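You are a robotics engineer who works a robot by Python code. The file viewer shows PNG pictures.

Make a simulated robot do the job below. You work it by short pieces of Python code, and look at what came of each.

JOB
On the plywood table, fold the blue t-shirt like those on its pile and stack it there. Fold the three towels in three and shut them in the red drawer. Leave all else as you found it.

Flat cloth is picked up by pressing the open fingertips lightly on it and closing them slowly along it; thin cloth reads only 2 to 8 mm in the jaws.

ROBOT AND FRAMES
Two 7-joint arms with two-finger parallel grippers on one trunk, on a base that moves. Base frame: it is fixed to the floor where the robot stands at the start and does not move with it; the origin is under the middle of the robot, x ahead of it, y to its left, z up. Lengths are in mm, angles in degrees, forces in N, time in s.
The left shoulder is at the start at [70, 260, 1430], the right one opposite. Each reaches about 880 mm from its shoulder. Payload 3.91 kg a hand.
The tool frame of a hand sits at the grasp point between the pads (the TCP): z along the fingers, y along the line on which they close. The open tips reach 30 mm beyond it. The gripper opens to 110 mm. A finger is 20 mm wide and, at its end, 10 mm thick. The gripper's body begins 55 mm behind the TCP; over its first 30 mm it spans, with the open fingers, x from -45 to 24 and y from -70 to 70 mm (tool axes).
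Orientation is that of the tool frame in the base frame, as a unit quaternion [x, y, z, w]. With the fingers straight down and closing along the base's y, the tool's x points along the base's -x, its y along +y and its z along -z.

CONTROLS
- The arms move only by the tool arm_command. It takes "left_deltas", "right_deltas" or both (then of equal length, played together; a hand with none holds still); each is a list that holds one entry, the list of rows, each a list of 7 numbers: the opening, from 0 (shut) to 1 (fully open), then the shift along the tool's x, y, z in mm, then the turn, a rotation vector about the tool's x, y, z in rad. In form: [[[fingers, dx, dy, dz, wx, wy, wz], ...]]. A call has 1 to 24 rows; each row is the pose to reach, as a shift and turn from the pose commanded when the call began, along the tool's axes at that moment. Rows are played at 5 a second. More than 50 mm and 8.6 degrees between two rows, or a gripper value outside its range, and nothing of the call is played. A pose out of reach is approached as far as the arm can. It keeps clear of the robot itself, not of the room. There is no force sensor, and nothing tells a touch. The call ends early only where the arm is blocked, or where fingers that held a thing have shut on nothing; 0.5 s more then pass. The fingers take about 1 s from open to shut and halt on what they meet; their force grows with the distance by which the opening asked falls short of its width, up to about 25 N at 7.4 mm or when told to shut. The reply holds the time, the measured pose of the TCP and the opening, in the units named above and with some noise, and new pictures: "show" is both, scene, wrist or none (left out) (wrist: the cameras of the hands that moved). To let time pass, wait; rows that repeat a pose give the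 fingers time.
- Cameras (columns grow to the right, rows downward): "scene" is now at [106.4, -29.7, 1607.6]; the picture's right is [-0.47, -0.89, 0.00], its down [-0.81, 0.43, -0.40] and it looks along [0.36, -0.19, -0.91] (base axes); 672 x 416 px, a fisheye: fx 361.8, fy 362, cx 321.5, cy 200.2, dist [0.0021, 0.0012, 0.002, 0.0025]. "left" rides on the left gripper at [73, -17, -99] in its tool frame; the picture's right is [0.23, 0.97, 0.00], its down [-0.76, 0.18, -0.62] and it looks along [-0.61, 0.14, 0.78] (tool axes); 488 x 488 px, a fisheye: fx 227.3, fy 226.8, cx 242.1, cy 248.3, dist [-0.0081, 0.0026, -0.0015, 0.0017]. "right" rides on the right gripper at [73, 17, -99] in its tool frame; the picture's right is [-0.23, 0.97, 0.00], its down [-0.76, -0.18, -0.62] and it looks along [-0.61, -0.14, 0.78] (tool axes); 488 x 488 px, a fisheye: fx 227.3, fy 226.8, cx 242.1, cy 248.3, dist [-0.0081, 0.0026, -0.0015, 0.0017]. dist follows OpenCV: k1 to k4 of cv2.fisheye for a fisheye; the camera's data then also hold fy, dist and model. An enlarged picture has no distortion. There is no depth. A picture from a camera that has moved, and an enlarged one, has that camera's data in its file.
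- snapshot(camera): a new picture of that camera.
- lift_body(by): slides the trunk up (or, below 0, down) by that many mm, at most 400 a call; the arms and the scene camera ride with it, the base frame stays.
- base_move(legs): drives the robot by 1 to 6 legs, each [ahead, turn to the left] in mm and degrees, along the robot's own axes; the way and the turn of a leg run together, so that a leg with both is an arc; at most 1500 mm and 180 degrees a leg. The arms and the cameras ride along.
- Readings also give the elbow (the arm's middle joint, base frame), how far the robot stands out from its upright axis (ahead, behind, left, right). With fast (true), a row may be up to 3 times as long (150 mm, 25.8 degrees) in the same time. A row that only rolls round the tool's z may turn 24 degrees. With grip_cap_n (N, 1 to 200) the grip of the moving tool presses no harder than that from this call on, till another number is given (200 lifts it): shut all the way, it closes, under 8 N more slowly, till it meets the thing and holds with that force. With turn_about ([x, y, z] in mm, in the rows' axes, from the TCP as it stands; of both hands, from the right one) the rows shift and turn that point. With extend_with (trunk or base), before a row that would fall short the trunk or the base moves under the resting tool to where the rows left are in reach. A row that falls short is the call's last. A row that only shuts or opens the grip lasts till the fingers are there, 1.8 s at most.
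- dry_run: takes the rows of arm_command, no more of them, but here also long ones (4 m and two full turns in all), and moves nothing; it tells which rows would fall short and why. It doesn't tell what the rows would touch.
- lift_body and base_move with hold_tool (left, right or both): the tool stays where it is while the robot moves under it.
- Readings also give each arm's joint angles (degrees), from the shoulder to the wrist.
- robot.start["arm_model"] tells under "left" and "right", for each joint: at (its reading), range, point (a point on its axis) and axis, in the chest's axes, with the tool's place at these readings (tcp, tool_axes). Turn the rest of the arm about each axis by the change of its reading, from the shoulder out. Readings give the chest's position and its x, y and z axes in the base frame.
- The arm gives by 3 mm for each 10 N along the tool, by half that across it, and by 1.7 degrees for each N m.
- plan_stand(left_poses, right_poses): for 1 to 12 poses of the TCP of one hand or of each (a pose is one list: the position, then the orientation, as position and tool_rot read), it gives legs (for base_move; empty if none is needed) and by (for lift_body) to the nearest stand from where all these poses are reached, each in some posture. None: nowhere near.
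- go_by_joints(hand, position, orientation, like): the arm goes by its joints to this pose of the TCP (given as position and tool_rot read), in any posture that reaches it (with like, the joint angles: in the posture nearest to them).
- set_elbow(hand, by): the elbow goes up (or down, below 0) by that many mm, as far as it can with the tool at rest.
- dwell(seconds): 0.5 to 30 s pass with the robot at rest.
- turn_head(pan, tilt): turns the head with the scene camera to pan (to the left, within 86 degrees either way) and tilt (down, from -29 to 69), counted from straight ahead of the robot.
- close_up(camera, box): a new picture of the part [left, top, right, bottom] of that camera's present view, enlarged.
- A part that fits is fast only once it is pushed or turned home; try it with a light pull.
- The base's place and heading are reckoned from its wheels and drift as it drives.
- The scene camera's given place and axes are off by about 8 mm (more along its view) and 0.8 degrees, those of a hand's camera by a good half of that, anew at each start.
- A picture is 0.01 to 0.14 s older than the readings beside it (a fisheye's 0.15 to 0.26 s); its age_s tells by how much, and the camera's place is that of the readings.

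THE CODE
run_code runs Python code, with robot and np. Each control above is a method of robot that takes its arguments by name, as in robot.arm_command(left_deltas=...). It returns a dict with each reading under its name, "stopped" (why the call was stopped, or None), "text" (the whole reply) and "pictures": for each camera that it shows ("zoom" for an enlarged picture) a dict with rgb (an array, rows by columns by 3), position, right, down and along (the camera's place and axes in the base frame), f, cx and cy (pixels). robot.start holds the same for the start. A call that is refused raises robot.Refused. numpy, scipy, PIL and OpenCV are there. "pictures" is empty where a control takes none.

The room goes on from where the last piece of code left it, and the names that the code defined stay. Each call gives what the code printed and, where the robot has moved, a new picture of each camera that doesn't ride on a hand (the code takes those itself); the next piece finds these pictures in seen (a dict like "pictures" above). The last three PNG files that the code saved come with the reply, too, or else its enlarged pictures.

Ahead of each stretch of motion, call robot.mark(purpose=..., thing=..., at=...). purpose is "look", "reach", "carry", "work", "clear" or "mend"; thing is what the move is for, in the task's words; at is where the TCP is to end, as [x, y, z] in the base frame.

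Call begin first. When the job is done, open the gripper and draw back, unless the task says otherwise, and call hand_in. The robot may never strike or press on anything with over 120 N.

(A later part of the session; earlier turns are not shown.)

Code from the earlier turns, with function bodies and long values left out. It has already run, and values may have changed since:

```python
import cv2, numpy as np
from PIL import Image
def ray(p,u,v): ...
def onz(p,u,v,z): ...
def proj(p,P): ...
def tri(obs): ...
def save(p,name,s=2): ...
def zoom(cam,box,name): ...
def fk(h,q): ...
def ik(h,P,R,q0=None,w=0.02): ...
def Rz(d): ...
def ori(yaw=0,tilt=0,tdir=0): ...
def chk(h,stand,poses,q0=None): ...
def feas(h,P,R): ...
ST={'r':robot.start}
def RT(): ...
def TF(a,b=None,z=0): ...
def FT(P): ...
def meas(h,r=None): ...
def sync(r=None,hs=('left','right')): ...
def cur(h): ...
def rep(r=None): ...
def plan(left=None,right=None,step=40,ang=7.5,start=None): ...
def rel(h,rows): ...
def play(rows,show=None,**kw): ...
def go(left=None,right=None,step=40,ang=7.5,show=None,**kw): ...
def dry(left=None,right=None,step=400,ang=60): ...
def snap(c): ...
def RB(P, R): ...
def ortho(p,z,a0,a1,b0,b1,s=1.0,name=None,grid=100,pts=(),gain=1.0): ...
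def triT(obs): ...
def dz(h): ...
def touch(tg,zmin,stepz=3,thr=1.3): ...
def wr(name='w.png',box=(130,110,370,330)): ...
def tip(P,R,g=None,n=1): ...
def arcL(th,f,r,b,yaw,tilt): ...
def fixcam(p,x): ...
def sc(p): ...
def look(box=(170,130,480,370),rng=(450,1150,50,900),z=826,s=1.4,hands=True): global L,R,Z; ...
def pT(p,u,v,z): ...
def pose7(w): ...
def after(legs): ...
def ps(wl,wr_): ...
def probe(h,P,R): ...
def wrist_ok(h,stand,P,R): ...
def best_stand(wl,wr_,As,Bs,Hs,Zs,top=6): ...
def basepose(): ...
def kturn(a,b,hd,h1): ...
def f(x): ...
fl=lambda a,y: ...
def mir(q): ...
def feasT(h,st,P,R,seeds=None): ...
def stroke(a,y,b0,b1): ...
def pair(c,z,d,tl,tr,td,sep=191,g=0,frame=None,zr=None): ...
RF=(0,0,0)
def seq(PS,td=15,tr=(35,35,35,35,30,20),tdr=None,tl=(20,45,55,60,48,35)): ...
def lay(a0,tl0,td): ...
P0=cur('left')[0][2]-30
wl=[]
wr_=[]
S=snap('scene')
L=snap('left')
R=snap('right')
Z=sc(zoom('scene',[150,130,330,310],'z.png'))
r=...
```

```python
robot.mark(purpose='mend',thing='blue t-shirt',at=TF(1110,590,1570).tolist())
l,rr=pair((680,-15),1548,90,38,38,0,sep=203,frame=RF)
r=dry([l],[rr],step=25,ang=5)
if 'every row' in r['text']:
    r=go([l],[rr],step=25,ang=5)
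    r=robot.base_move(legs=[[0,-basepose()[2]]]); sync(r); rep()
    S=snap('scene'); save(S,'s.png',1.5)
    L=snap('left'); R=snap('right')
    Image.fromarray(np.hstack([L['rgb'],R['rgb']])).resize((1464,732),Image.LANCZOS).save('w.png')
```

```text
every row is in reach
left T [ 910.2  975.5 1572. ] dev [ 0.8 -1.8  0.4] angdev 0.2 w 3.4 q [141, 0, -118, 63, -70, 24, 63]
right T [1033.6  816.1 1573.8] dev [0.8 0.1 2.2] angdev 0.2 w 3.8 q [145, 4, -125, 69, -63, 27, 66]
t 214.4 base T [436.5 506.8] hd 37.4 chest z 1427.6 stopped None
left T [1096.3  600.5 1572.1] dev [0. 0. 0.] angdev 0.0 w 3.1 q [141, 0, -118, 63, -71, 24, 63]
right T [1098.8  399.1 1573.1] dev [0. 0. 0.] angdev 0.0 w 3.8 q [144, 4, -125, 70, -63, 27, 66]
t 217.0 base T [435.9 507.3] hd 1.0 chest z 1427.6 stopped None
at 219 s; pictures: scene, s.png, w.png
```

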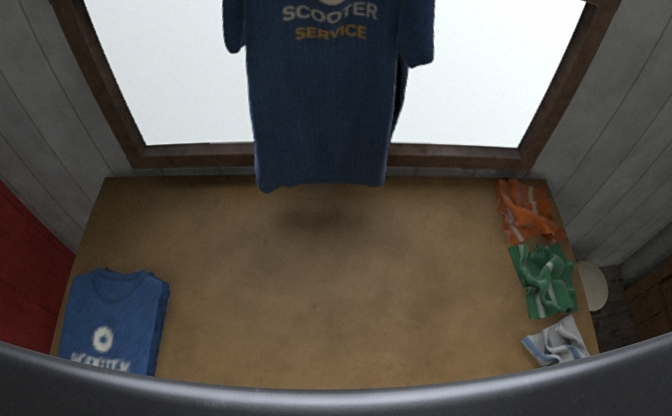

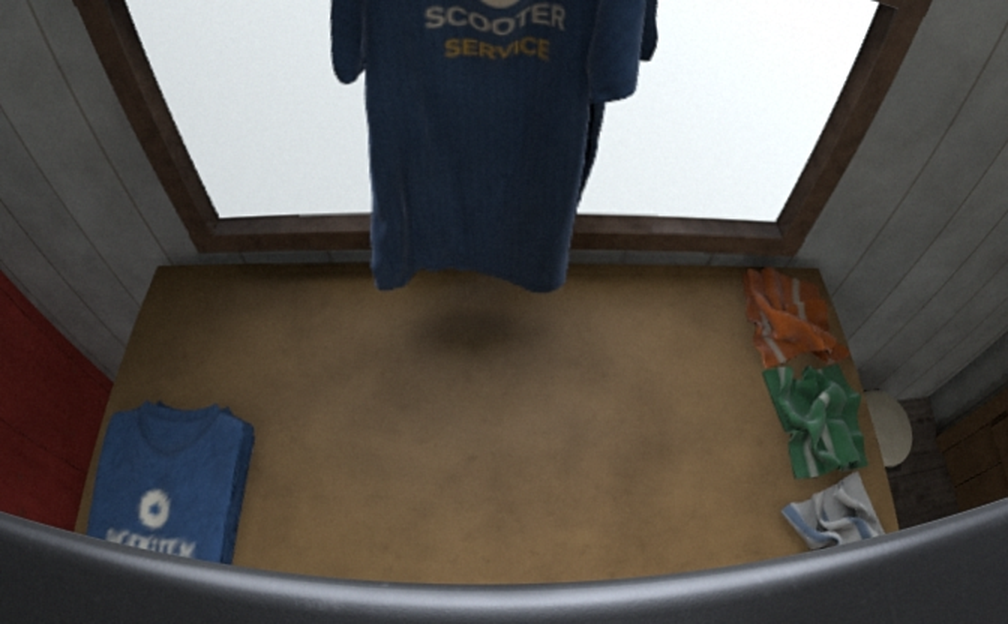

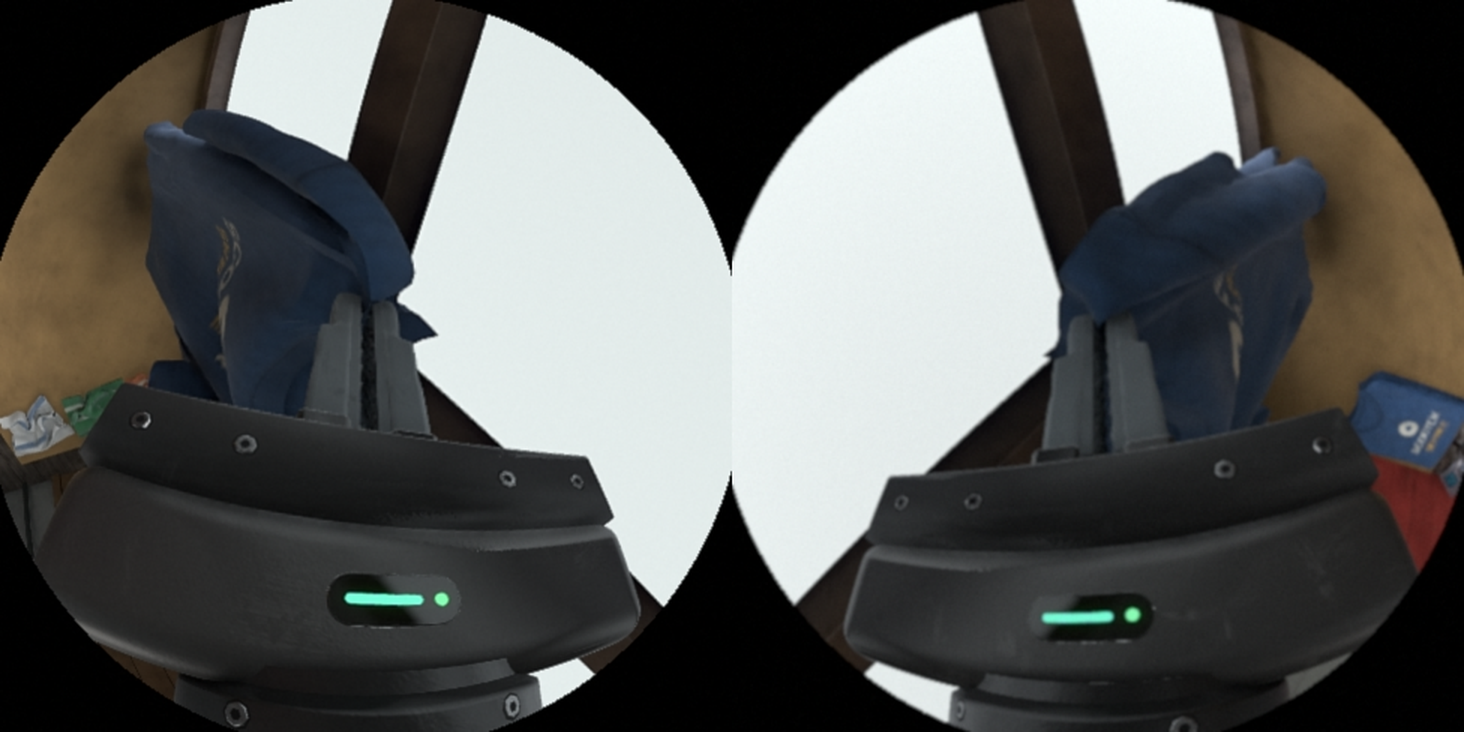

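```python
S=sc(S)
for uv in ((259,192),(320,183),(368,190),(383,186)):
    print([pT(S,*uv,z).round(0) for z in (860,880,900)])
def lay(path,cb=495,sep=203):
    wl=[];wr_=[]
    for a,z,t in path:
        l,rr=pair((a,cb),z,90,t,t,0,sep=sep); wl.append(l); wr_.append(rr)
    return wl,wr_
wl,wr_=lay([(1135,1520,42),(1120,1490,40),(1075,1450,36),(930,1305,25),(780,1155,15)])
r=dry(wl,wr_,step=40)
```

```text
[array([1118.,  693.,  860.]), array([1104.,  689.,  880.]), array([1089.,  684.,  900.])]
[array([1149.,  533.,  860.]), array([1133.,  533.,  880.]), array([1118.,  532.,  900.])]
[array([1127.,  407.,  860.]), array([1112.,  410.,  880.]), array([1097.,  413.,  900.])]
[array([1141.,  366.,  860.]), array([1125.,  370.,  880.]), array([1110.,  374.,  900.])]
right hand would fall short: row 14, 15 (row 14: joint 3, 4 at its end (1 is at the shoulder); short by 11.0 mm and 1.0 degrees; the last pose is in reach with the trunk moved by -200.0 mm; with extend_with the robot looks for a place from which the rows are in reach)
at 222 s; pictures: scene
```

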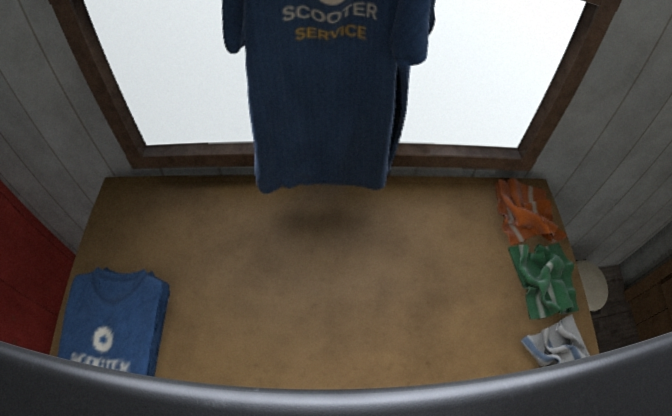

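```python
wl,wr_=lay([(1130,1515,41),(1115,1485,39),(1075,1448,36),(950,1322,28),(860,1232,22)],cb=480)
r=dry(wl,wr_,step=40)
if 'every row' in r['text']:
    robot.mark(purpose='mend',thing='blue t-shirt',at=TF(850,580,1260).tolist())
    r=go(wl,wr_,step=28)
    S=snap('scene'); save(S,'s.png',1.5)
    L=snap('left'); R=snap('right')
    Image.fromarray(np.hstack([L['rgb'],R['rgb']])).resize((1464,732),Image.LANCZOS).save('w.png')
```

```text
every row is in reach
left T [ 849.1  580.5 1259.4] dev [ 0.3 -1.  -0.4] angdev 0.4 w 3.1 q [124, 3, -109, 135, -68, -4, 128]
right T [ 848.9  377.4 1260.1] dev [ 0.1 -1.1  0.3] angdev 0.3 w 3.8 q [130, 10, -119, 142, -60, -8, 126]
t 226.3 base T [435.9 507.3] hd 1.0 chest z 1427.9 stopped None
at 228 s; pictures: scene, s.png, w.png
```

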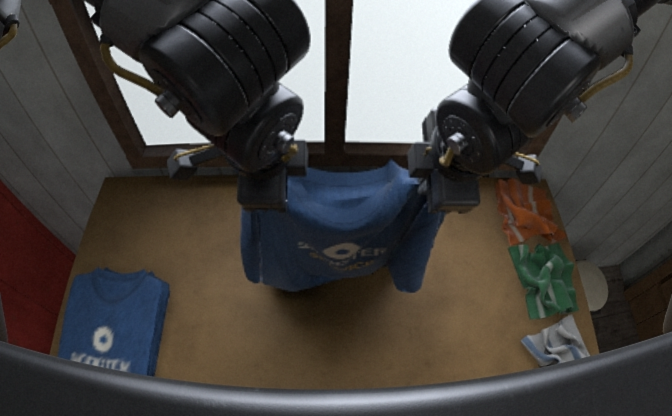

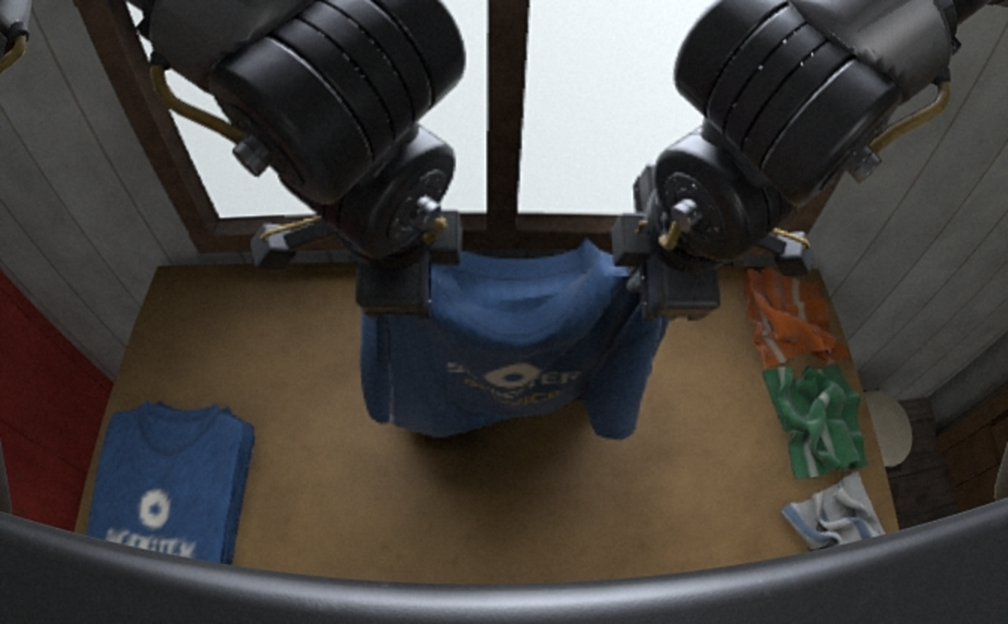

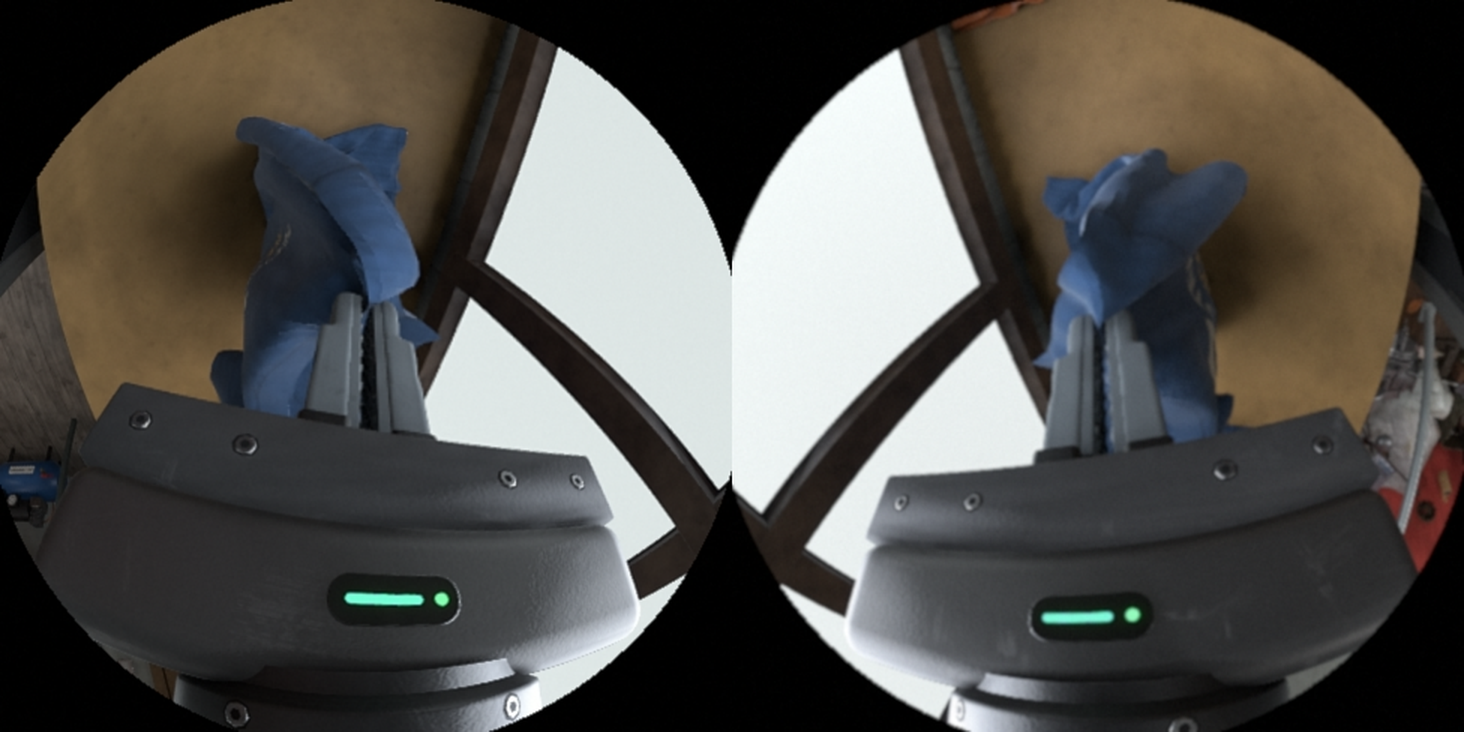

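```python
robot.mark(purpose='mend',thing='blue t-shirt',at=TF(470,580,870).tolist())
r=robot.base_move(legs=[[-290,0]],hold_tool='both'); print(r['stopped']); sync(r); rep()
wl,wr_=lay([(720,1090,15),(590,965,10),(500,885,8)],cb=480)
r=dry(wl,wr_,step=40)
S=snap('scene'); save(S,'s.png',1.5)
```

```text
None
left T [ 851.1  582.6 1259.4] dev [0. 0. 0.] angdev 0.0 w 3.1 q [112, -1, -123, 64, -59, 14, 68]
right T [ 852.   380.  1259.2] dev [0. 0. 0.] angdev 0.0 w 3.8 q [115, 7, -130, 73, -53, 13, 70]
t 234.4 base T [148.8 501.8] hd 1.1 chest z 1427.4 stopped None
every row is in reach
at 235 s; pictures: scene, s.png
```

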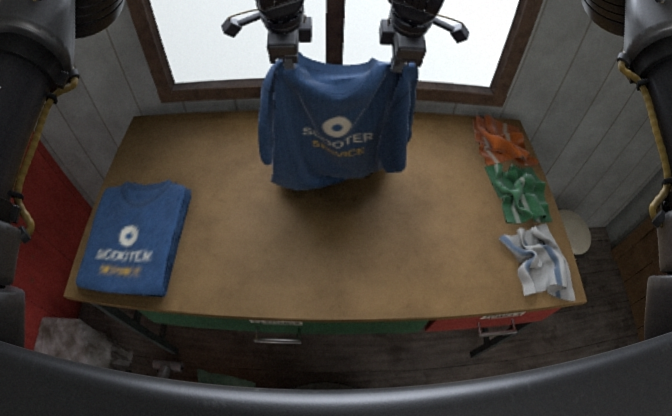

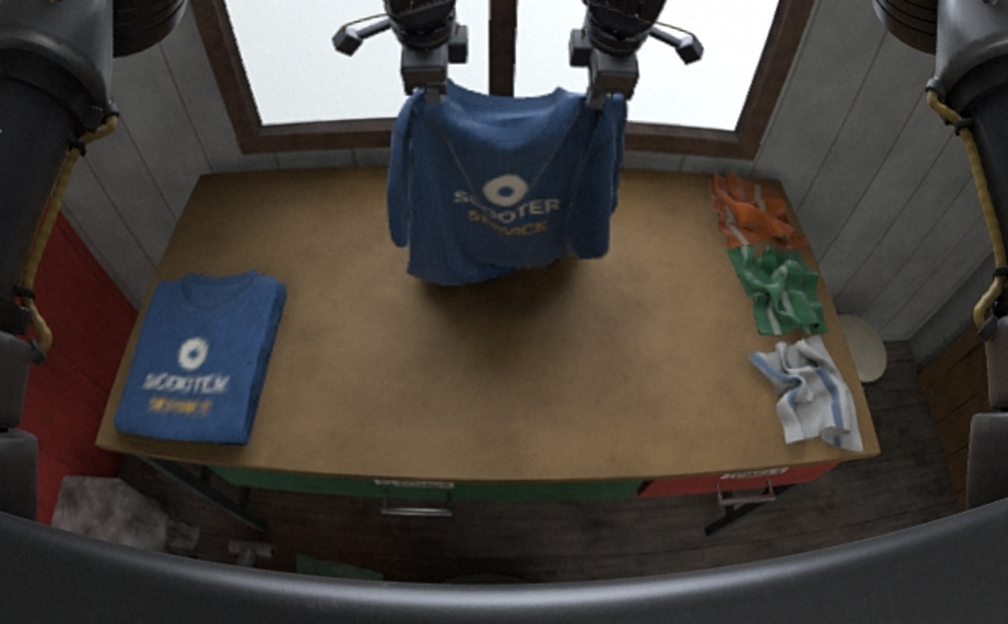

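```python
r=go(wl,wr_,step=30)
look(box=(200,90,460,350),rng=(420,1220,100,900),z=828,s=1.25)
```

```text
left T [495.2 581.6 914.2] dev [-0.7  0.1 -0.5] angdev 0.4 w 3.1 q [72, 3, -126, 107, -61, -35, 102]
right T [495.7 378.6 914.9] dev [-0.1  0.1  0.2] angdev 0.2 w 3.6 q [71, 12, -126, 112, -60, -40, 99]
t 239.2 base T [148.8 501.8] hd 1.1 chest z 1427.0 stopped None
at 239 s; pictures: scene, z.png, o.png, w.png
```

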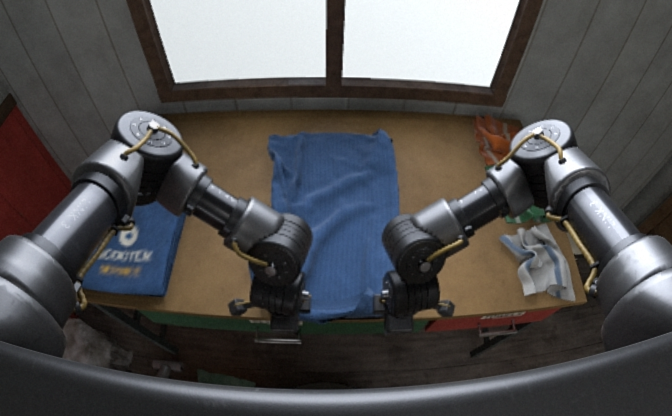

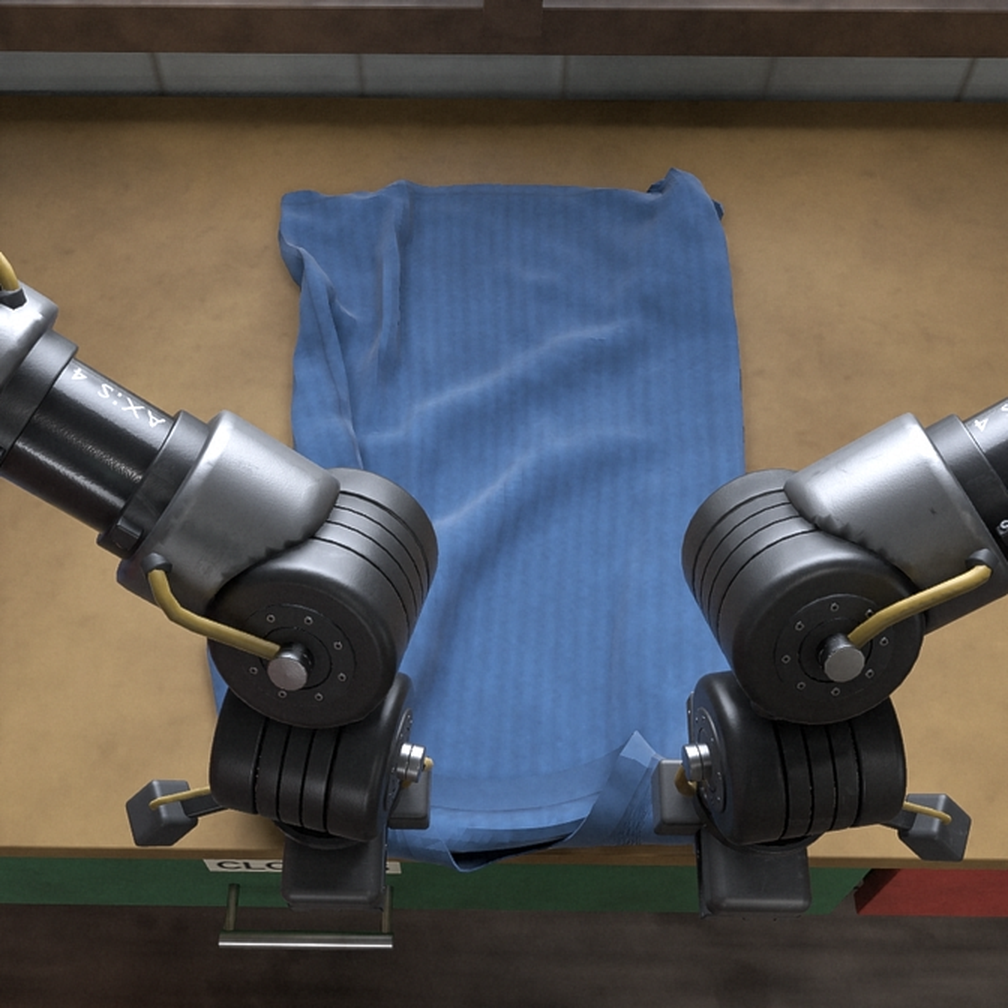

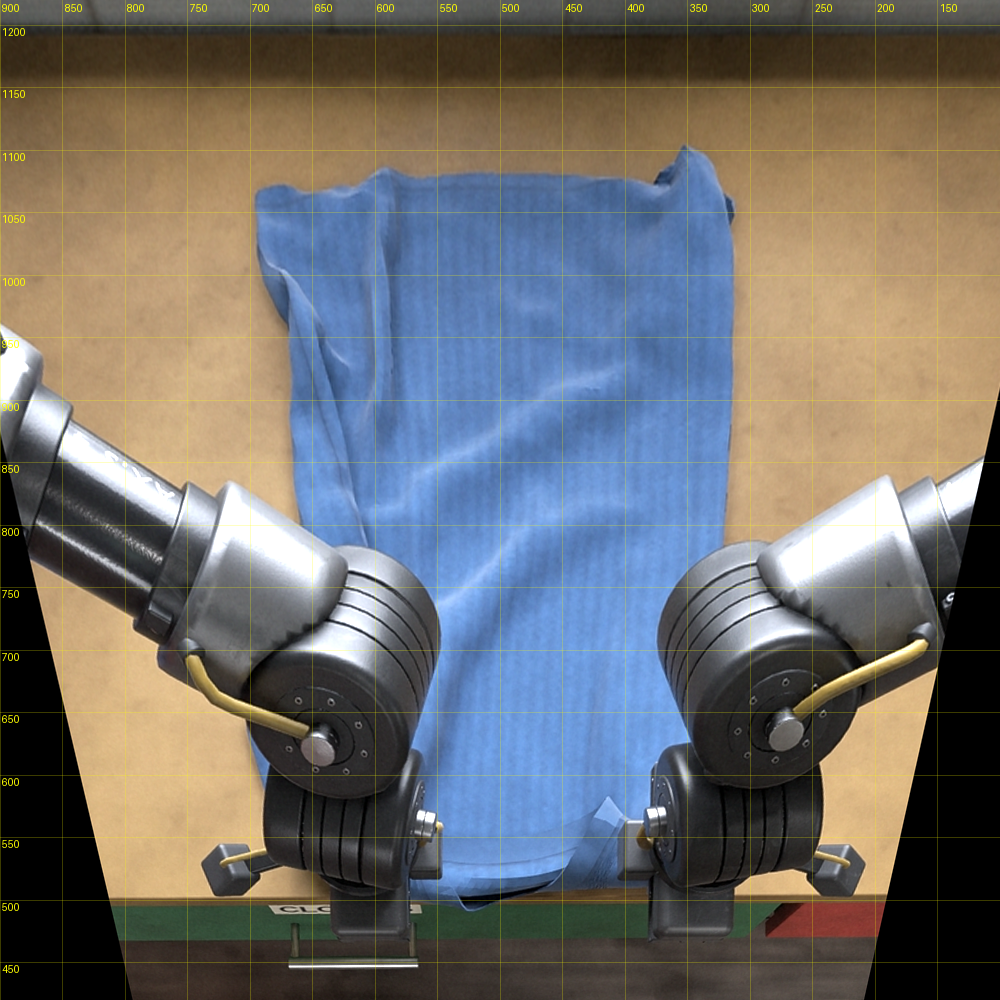

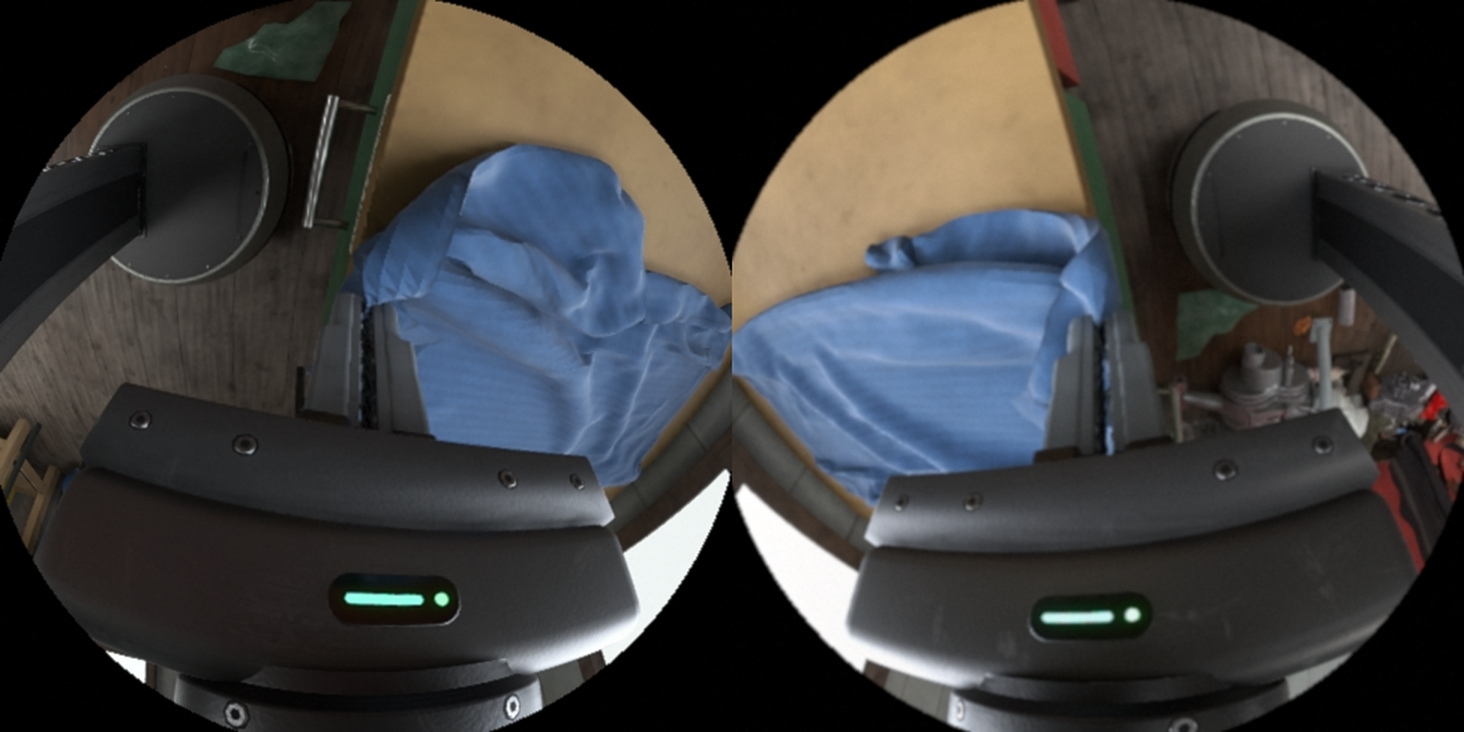

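```python
wl,wr_=lay([(462,850,8),(445,836,8)],cb=480)
wl.append((wl[-1][0],wl[-1][1],.35,3)); wr_.append((wr_[-1][0],wr_[-1][1],.35,3))
l2=[tip((430,600,890),ori(-90,5,0),.38),tip((500,800,960),ori(-90,5,0),.38)]
r2=[tip((430,360,890),ori(90,5,0),.38),tip((500,170,960),ori(90,5,0),.38)]
r=dry(wl+l2,wr_+r2,step=40)
if 'every row' in r['text']:
    robot.mark(purpose='mend',thing='blue t-shirt',at=TF(445,580,866).tolist())
    r=go(wl,wr_,step=20)
    robot.mark(purpose='clear',thing='blue t-shirt',at=TF(500,800,990).tolist())
    r=go(l2,r2,step=40)
    look(box=(220,100,450,330),rng=(420,1220,100,900),z=828,s=1.25)
```

```text
every row is in reach
left T [439.9 581.2 864.9] dev [-0.9 -0.3 -0.8] angdev 0.2 w 38.2 q [61, 2, -126, 104, -62, -45, 101]
right T [440.8 378.1 865.6] dev [ 0.  -0.4 -0.1] angdev 0.2 w 38.6 q [60, 12, -126, 110, -60, -49, 97]
t 241.6 base T [148.8 501.8] hd 1.1 chest z 1427.2 stopped None
left T [496.7 800.3 989.2] dev [-0.7  0.3 -0.7] angdev 0.2 w 41.0 q [81, 44, -124, 127, -59, -34, 76]
right T [496.8 169.7 990. ] dev [-0.6 -0.3  0.1] angdev 0.1 w 41.8 q [80, 54, -122, 127, -57, -33, 67]
t 244.7 base T [148.8 501.8] hd 1.1 chest z 1427.1 stopped None
at 245 s; pictures: scene, z.png, o.png, w.png
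```

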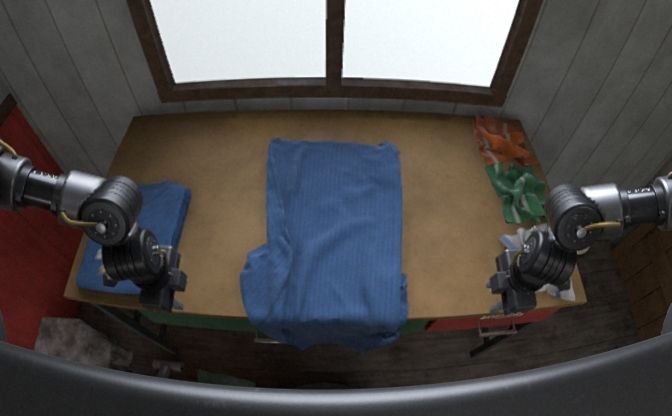

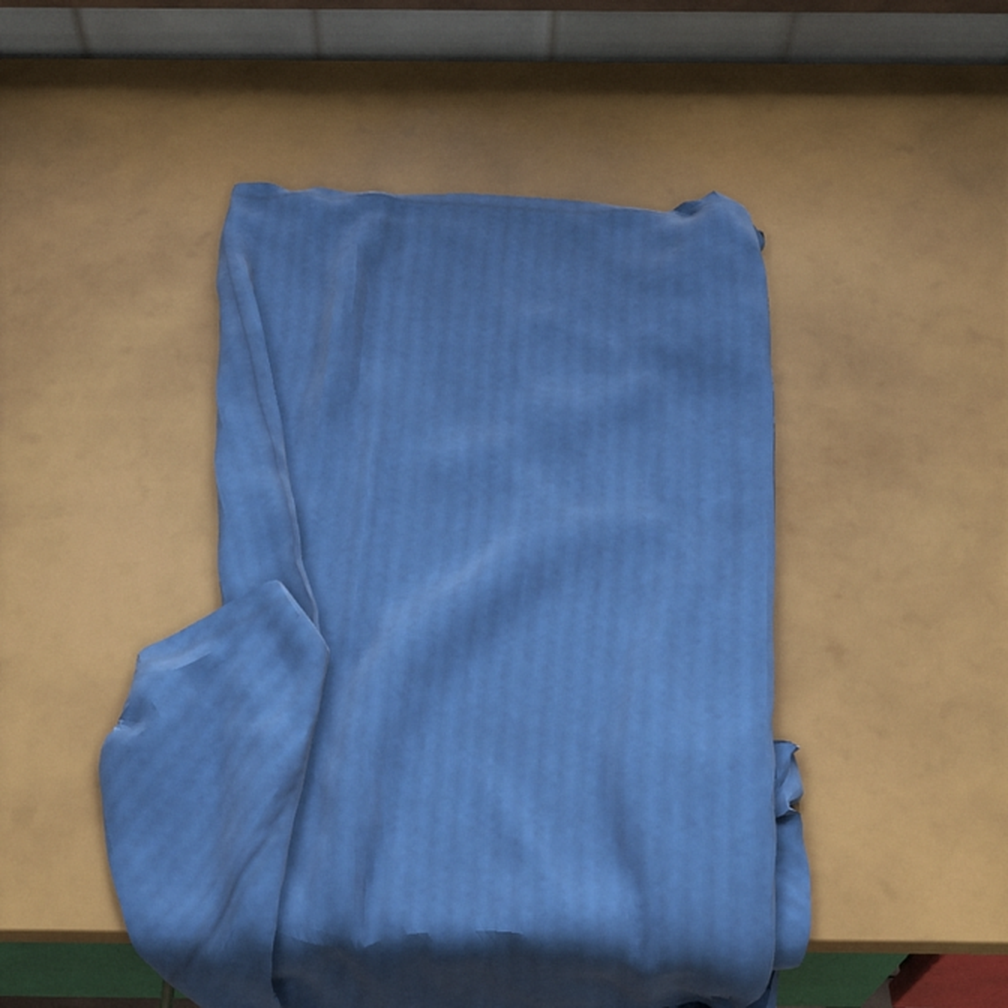

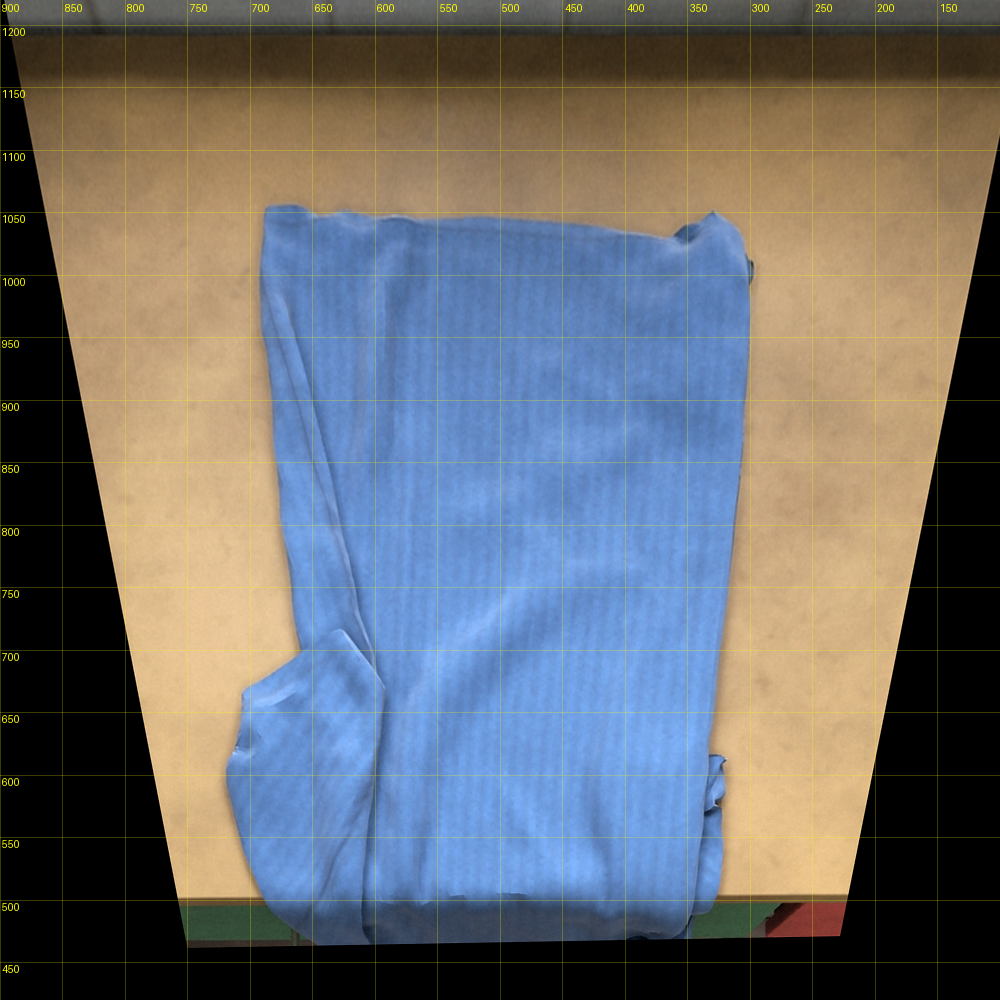

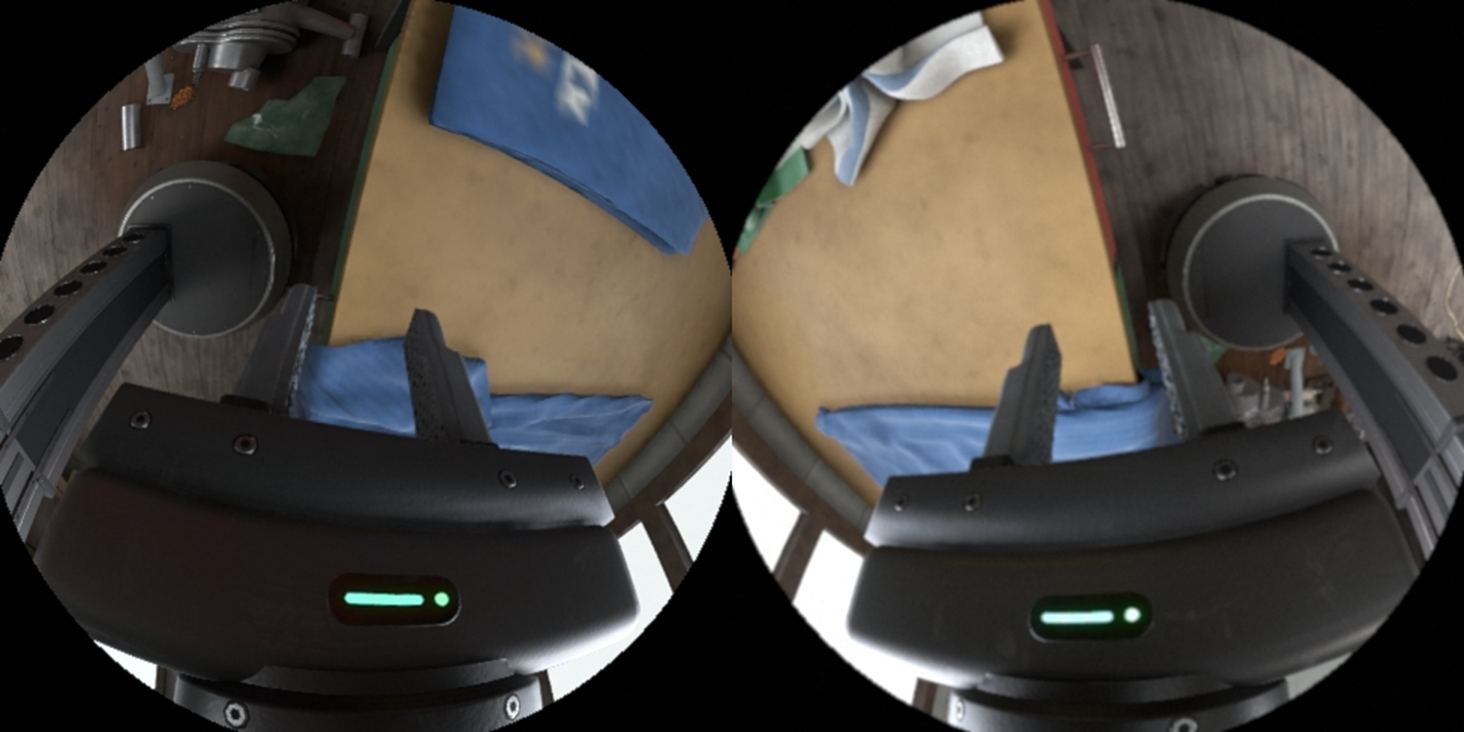

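```python
Z1=sc(zoom('scene',[365,125,415,175],'z1.png'))
Z2=sc(zoom('scene',[230,230,430,380],'z2.png'))
Z3=sc(zoom('scene',[255,120,315,180],'z3.png'))
```

```text
at 245 s; pictures: z1.png, z2.png, z3.png
```

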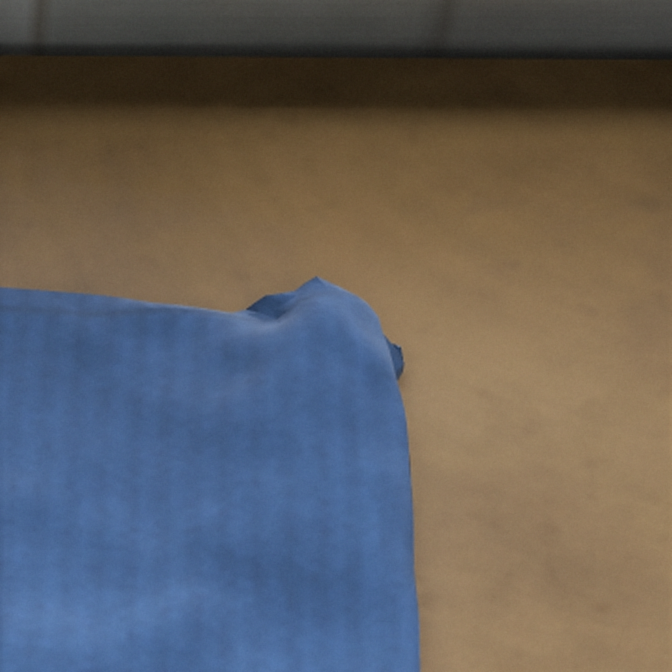

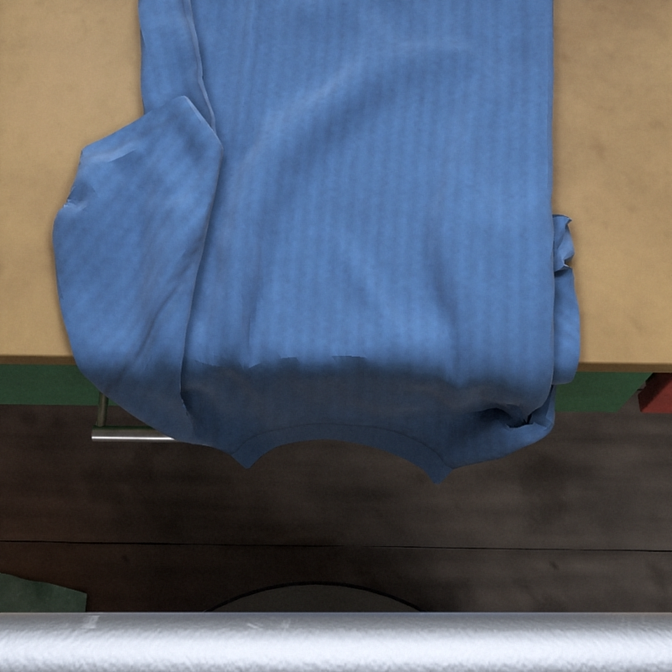

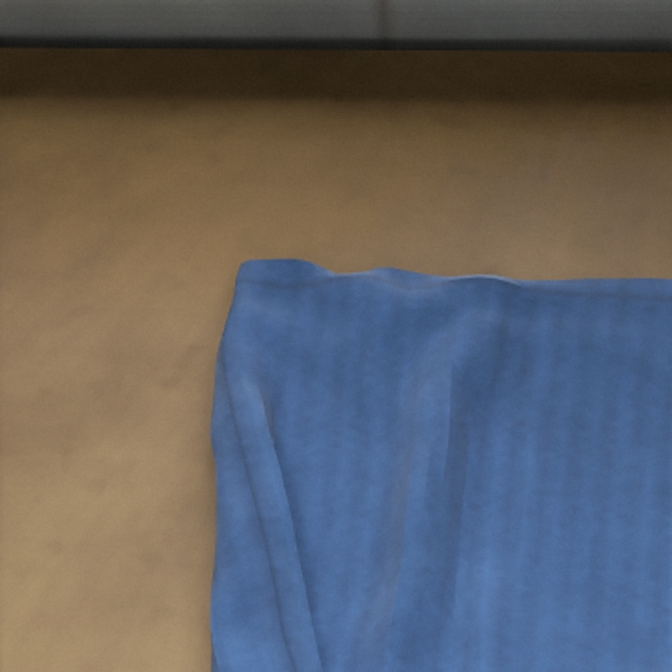

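```python
robot.mark(purpose='mend',thing='blue t-shirt',at=TF(1020,670,930).tolist())
r=robot.base_move(legs=[[275,-1.1]]); sync(r); rep()
RH=ori(0,8,0)
wl=[tip((1020,668,1000),RH,.4)]; wr_=[tip((1000,295,1000),RH,.4)]
r=dry(wl,wr_,step=40,ang=10)
if 'every row' in r['text']:
    r=go(wl,wr_,step=40,ang=8)
    r=robot.lift_body(by=-110); sync(r); rep()
    look(box=(220,150,450,380),rng=(600,1220,150,850),z=828,s=1.4)
```

```text
left T [779.9 793.6 988.8] dev [0. 0. 0.] angdev 0.0 w 41.0 q [81, 44, -124, 127, -59, -34, 76]
right T [766.4 163.2 989.6] dev [0. 0. 0.] angdev 0.0 w 41.8 q [80, 54, -122, 127, -57, -33, 67]
t 247.0 base T [426.  506.9] hd -0.6 chest z 1427.1 stopped None
every row is in reach
left T [1014.3  668.2 1030.9] dev [-1.5  0.2  1.2] angdev 0.2 w 44.2 q [83, 19, -107, 80, -66, -10, 152]
right T [ 994.3  295.4 1030.3] dev [-1.5  0.4  0.6] angdev 0.2 w 44.6 q [82, 26, -105, 87, -68, -13, 150]
t 250.3 base T [425.8 506.9] hd -0.6 chest z 1426.1 stopped None
left T [1013.8  668.2  921.7] dev [0. 0. 0.] angdev 0.0 w 44.2 q [83, 19, -106, 80, -67, -10, 151]
right T [994.  295.  921.5] dev [0. 0. 0.] angdev 0.0 w 44.6 q [83, 25, -106, 87, -67, -12, 150]
t 252.2 base T [425.8 506.9] hd -0.6 chest z 1319.1 stopped None
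at 252 s; pictures: scene, z.png, o.png, w.png
```

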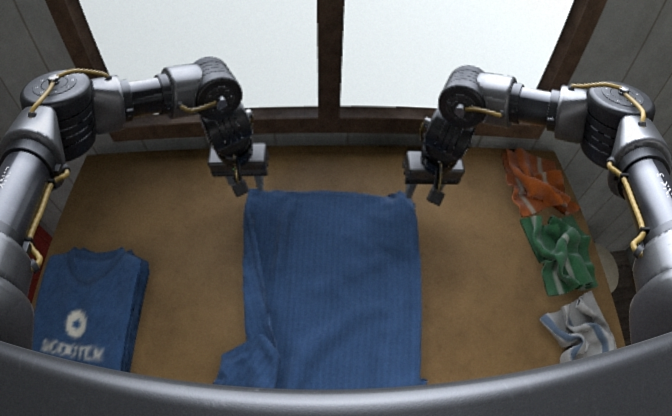

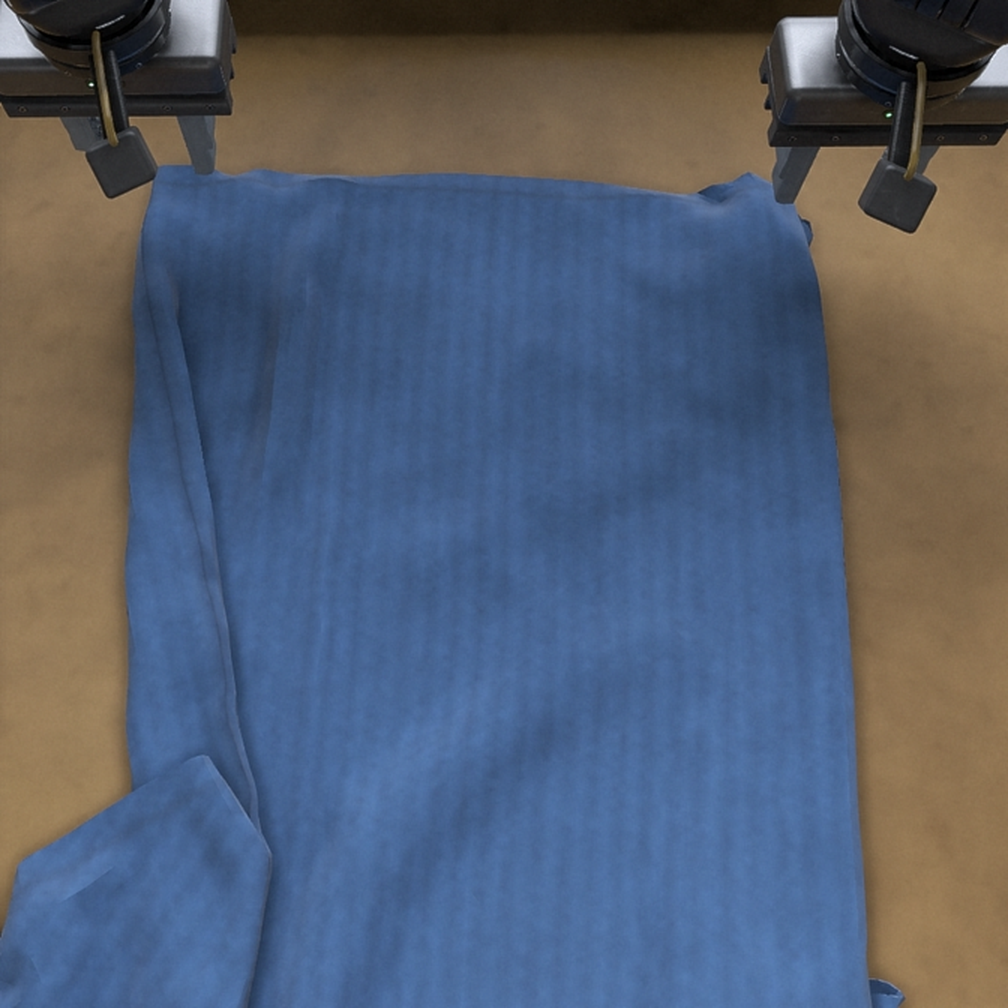

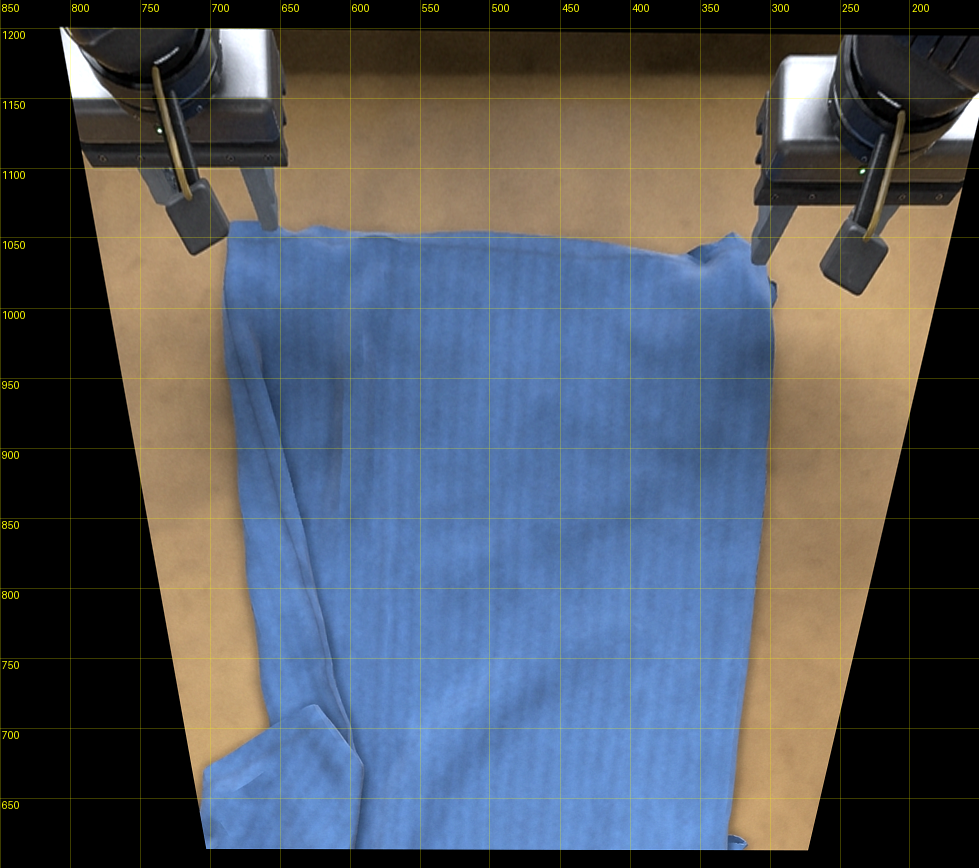

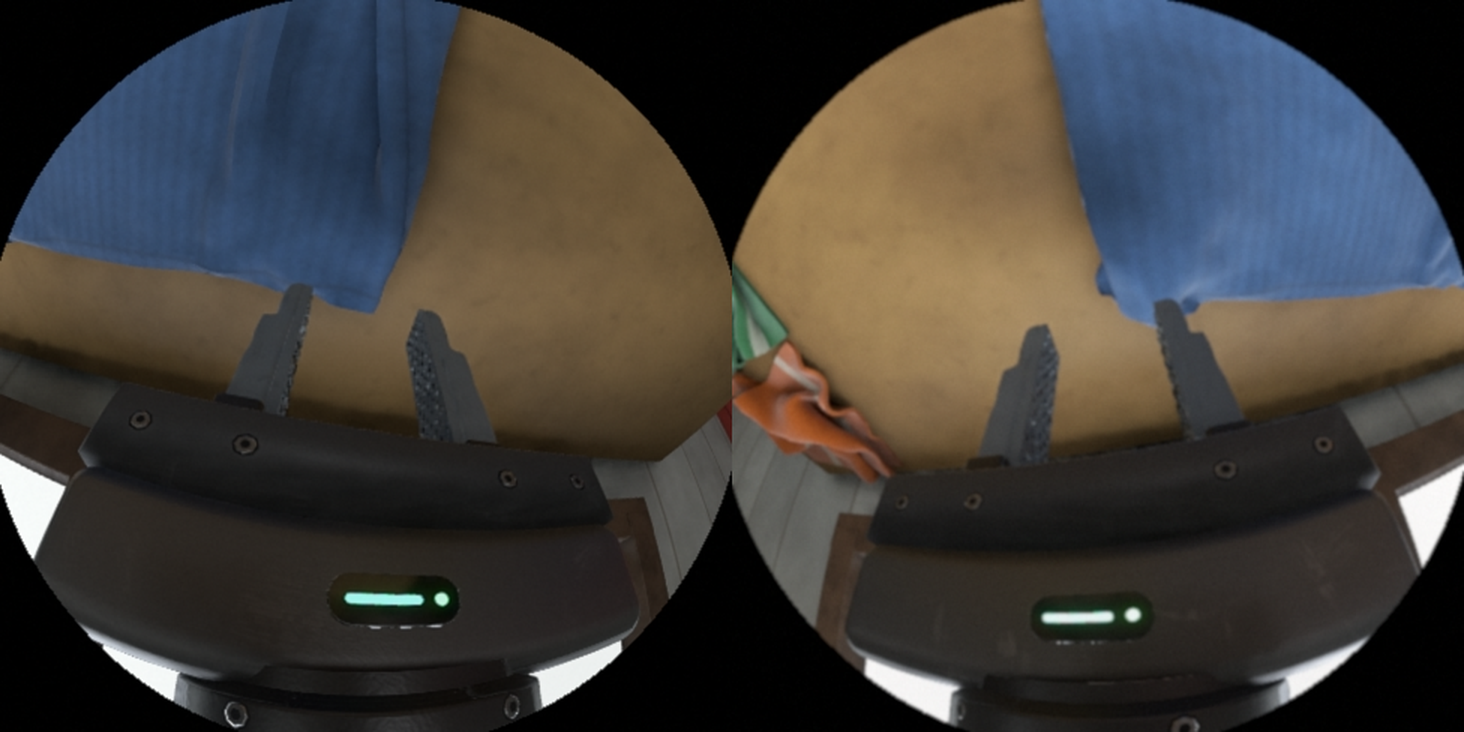

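```python
Zr=zoom('right',[225,150,325,250],'z1.png')
Zl=zoom('left',[190,130,290,230],'z2.png')
print(Zr['rgb'].shape)
ortho(R,828,900,1100,250,450,3,'o.png',grid=25,gain=1.5);
```

```text
(488, 488, 3)
at 252 s; pictures: z1.png, z2.png, o.png
```

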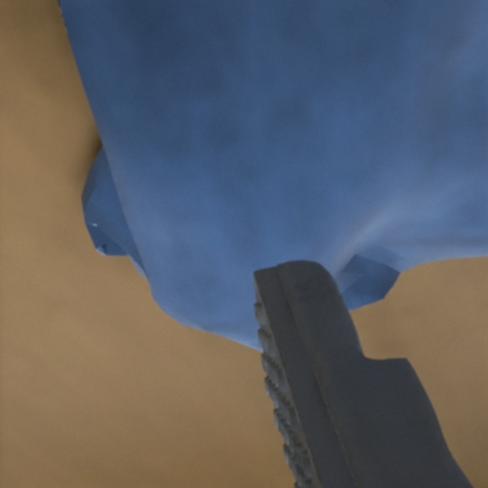

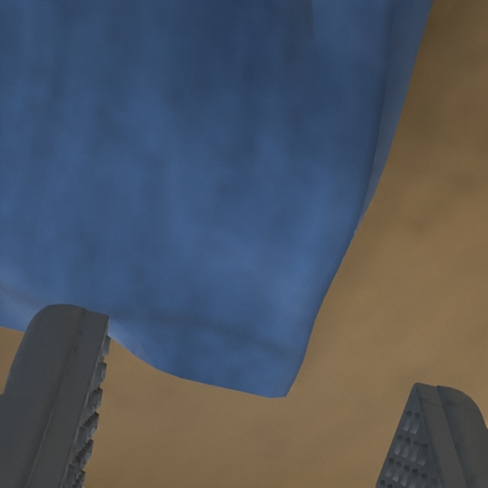

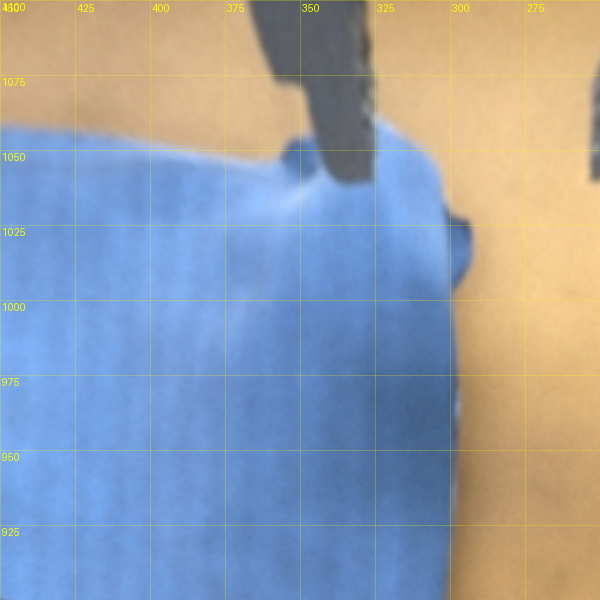

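```python
for uv in ((287,396),(357,228),(170,372)): print('L',uv,pT(Zl,*uv,825).round(1))
for uv in ((100,253),(82,200),(100,152),(128,250),(108,170),(60,10)): print('R',uv,pT(Zr,*uv,825).round(1),pT(Zr,*uv,835).round(1))
for uv in ((160,166),(146,228)): print('S',pT(Z,uv[0]*672/1008,uv[1]*672/1008,825).round(1))
for uv in ((808,220),(812,232),(806,248)): print('S',pT(Z,uv[0]*672/1008,uv[1]*672/1008,825).round(1))
```

```text
L (287, 396) [1059.1  683.5  825. ]
L (357, 228) [1015.2  686.8  825. ]
L (170, 372) [1059.3  655.7  825. ]
R (100, 253) [1029.   293.8  825. ] [1022.4  294.7  835. ]
R (82, 200) [1015.4  292.8  825. ] [1009.5  293.8  835. ]
R (100, 152) [1005.7  298.7  825. ] [1000.4  299.4  835. ]
R (128, 250) [1029.7  299.9  825. ] [1023.1  300.5  835. ]
R (108, 170) [1010.   299.5  825. ] [1004.4  300.2  835. ]
R (60, 10) [977.  297.5 825. ] [973.3 298.3 835. ]
S [1063.4  685.1  825. ]
S [1017.6  688.2  825. ]
S [1020.4  294.9  825. ]
S [1011.8  293.8  825. ]
S [1000.6  299.1  825. ]
at 252 s; pictures: none, as the robot has not moved
```

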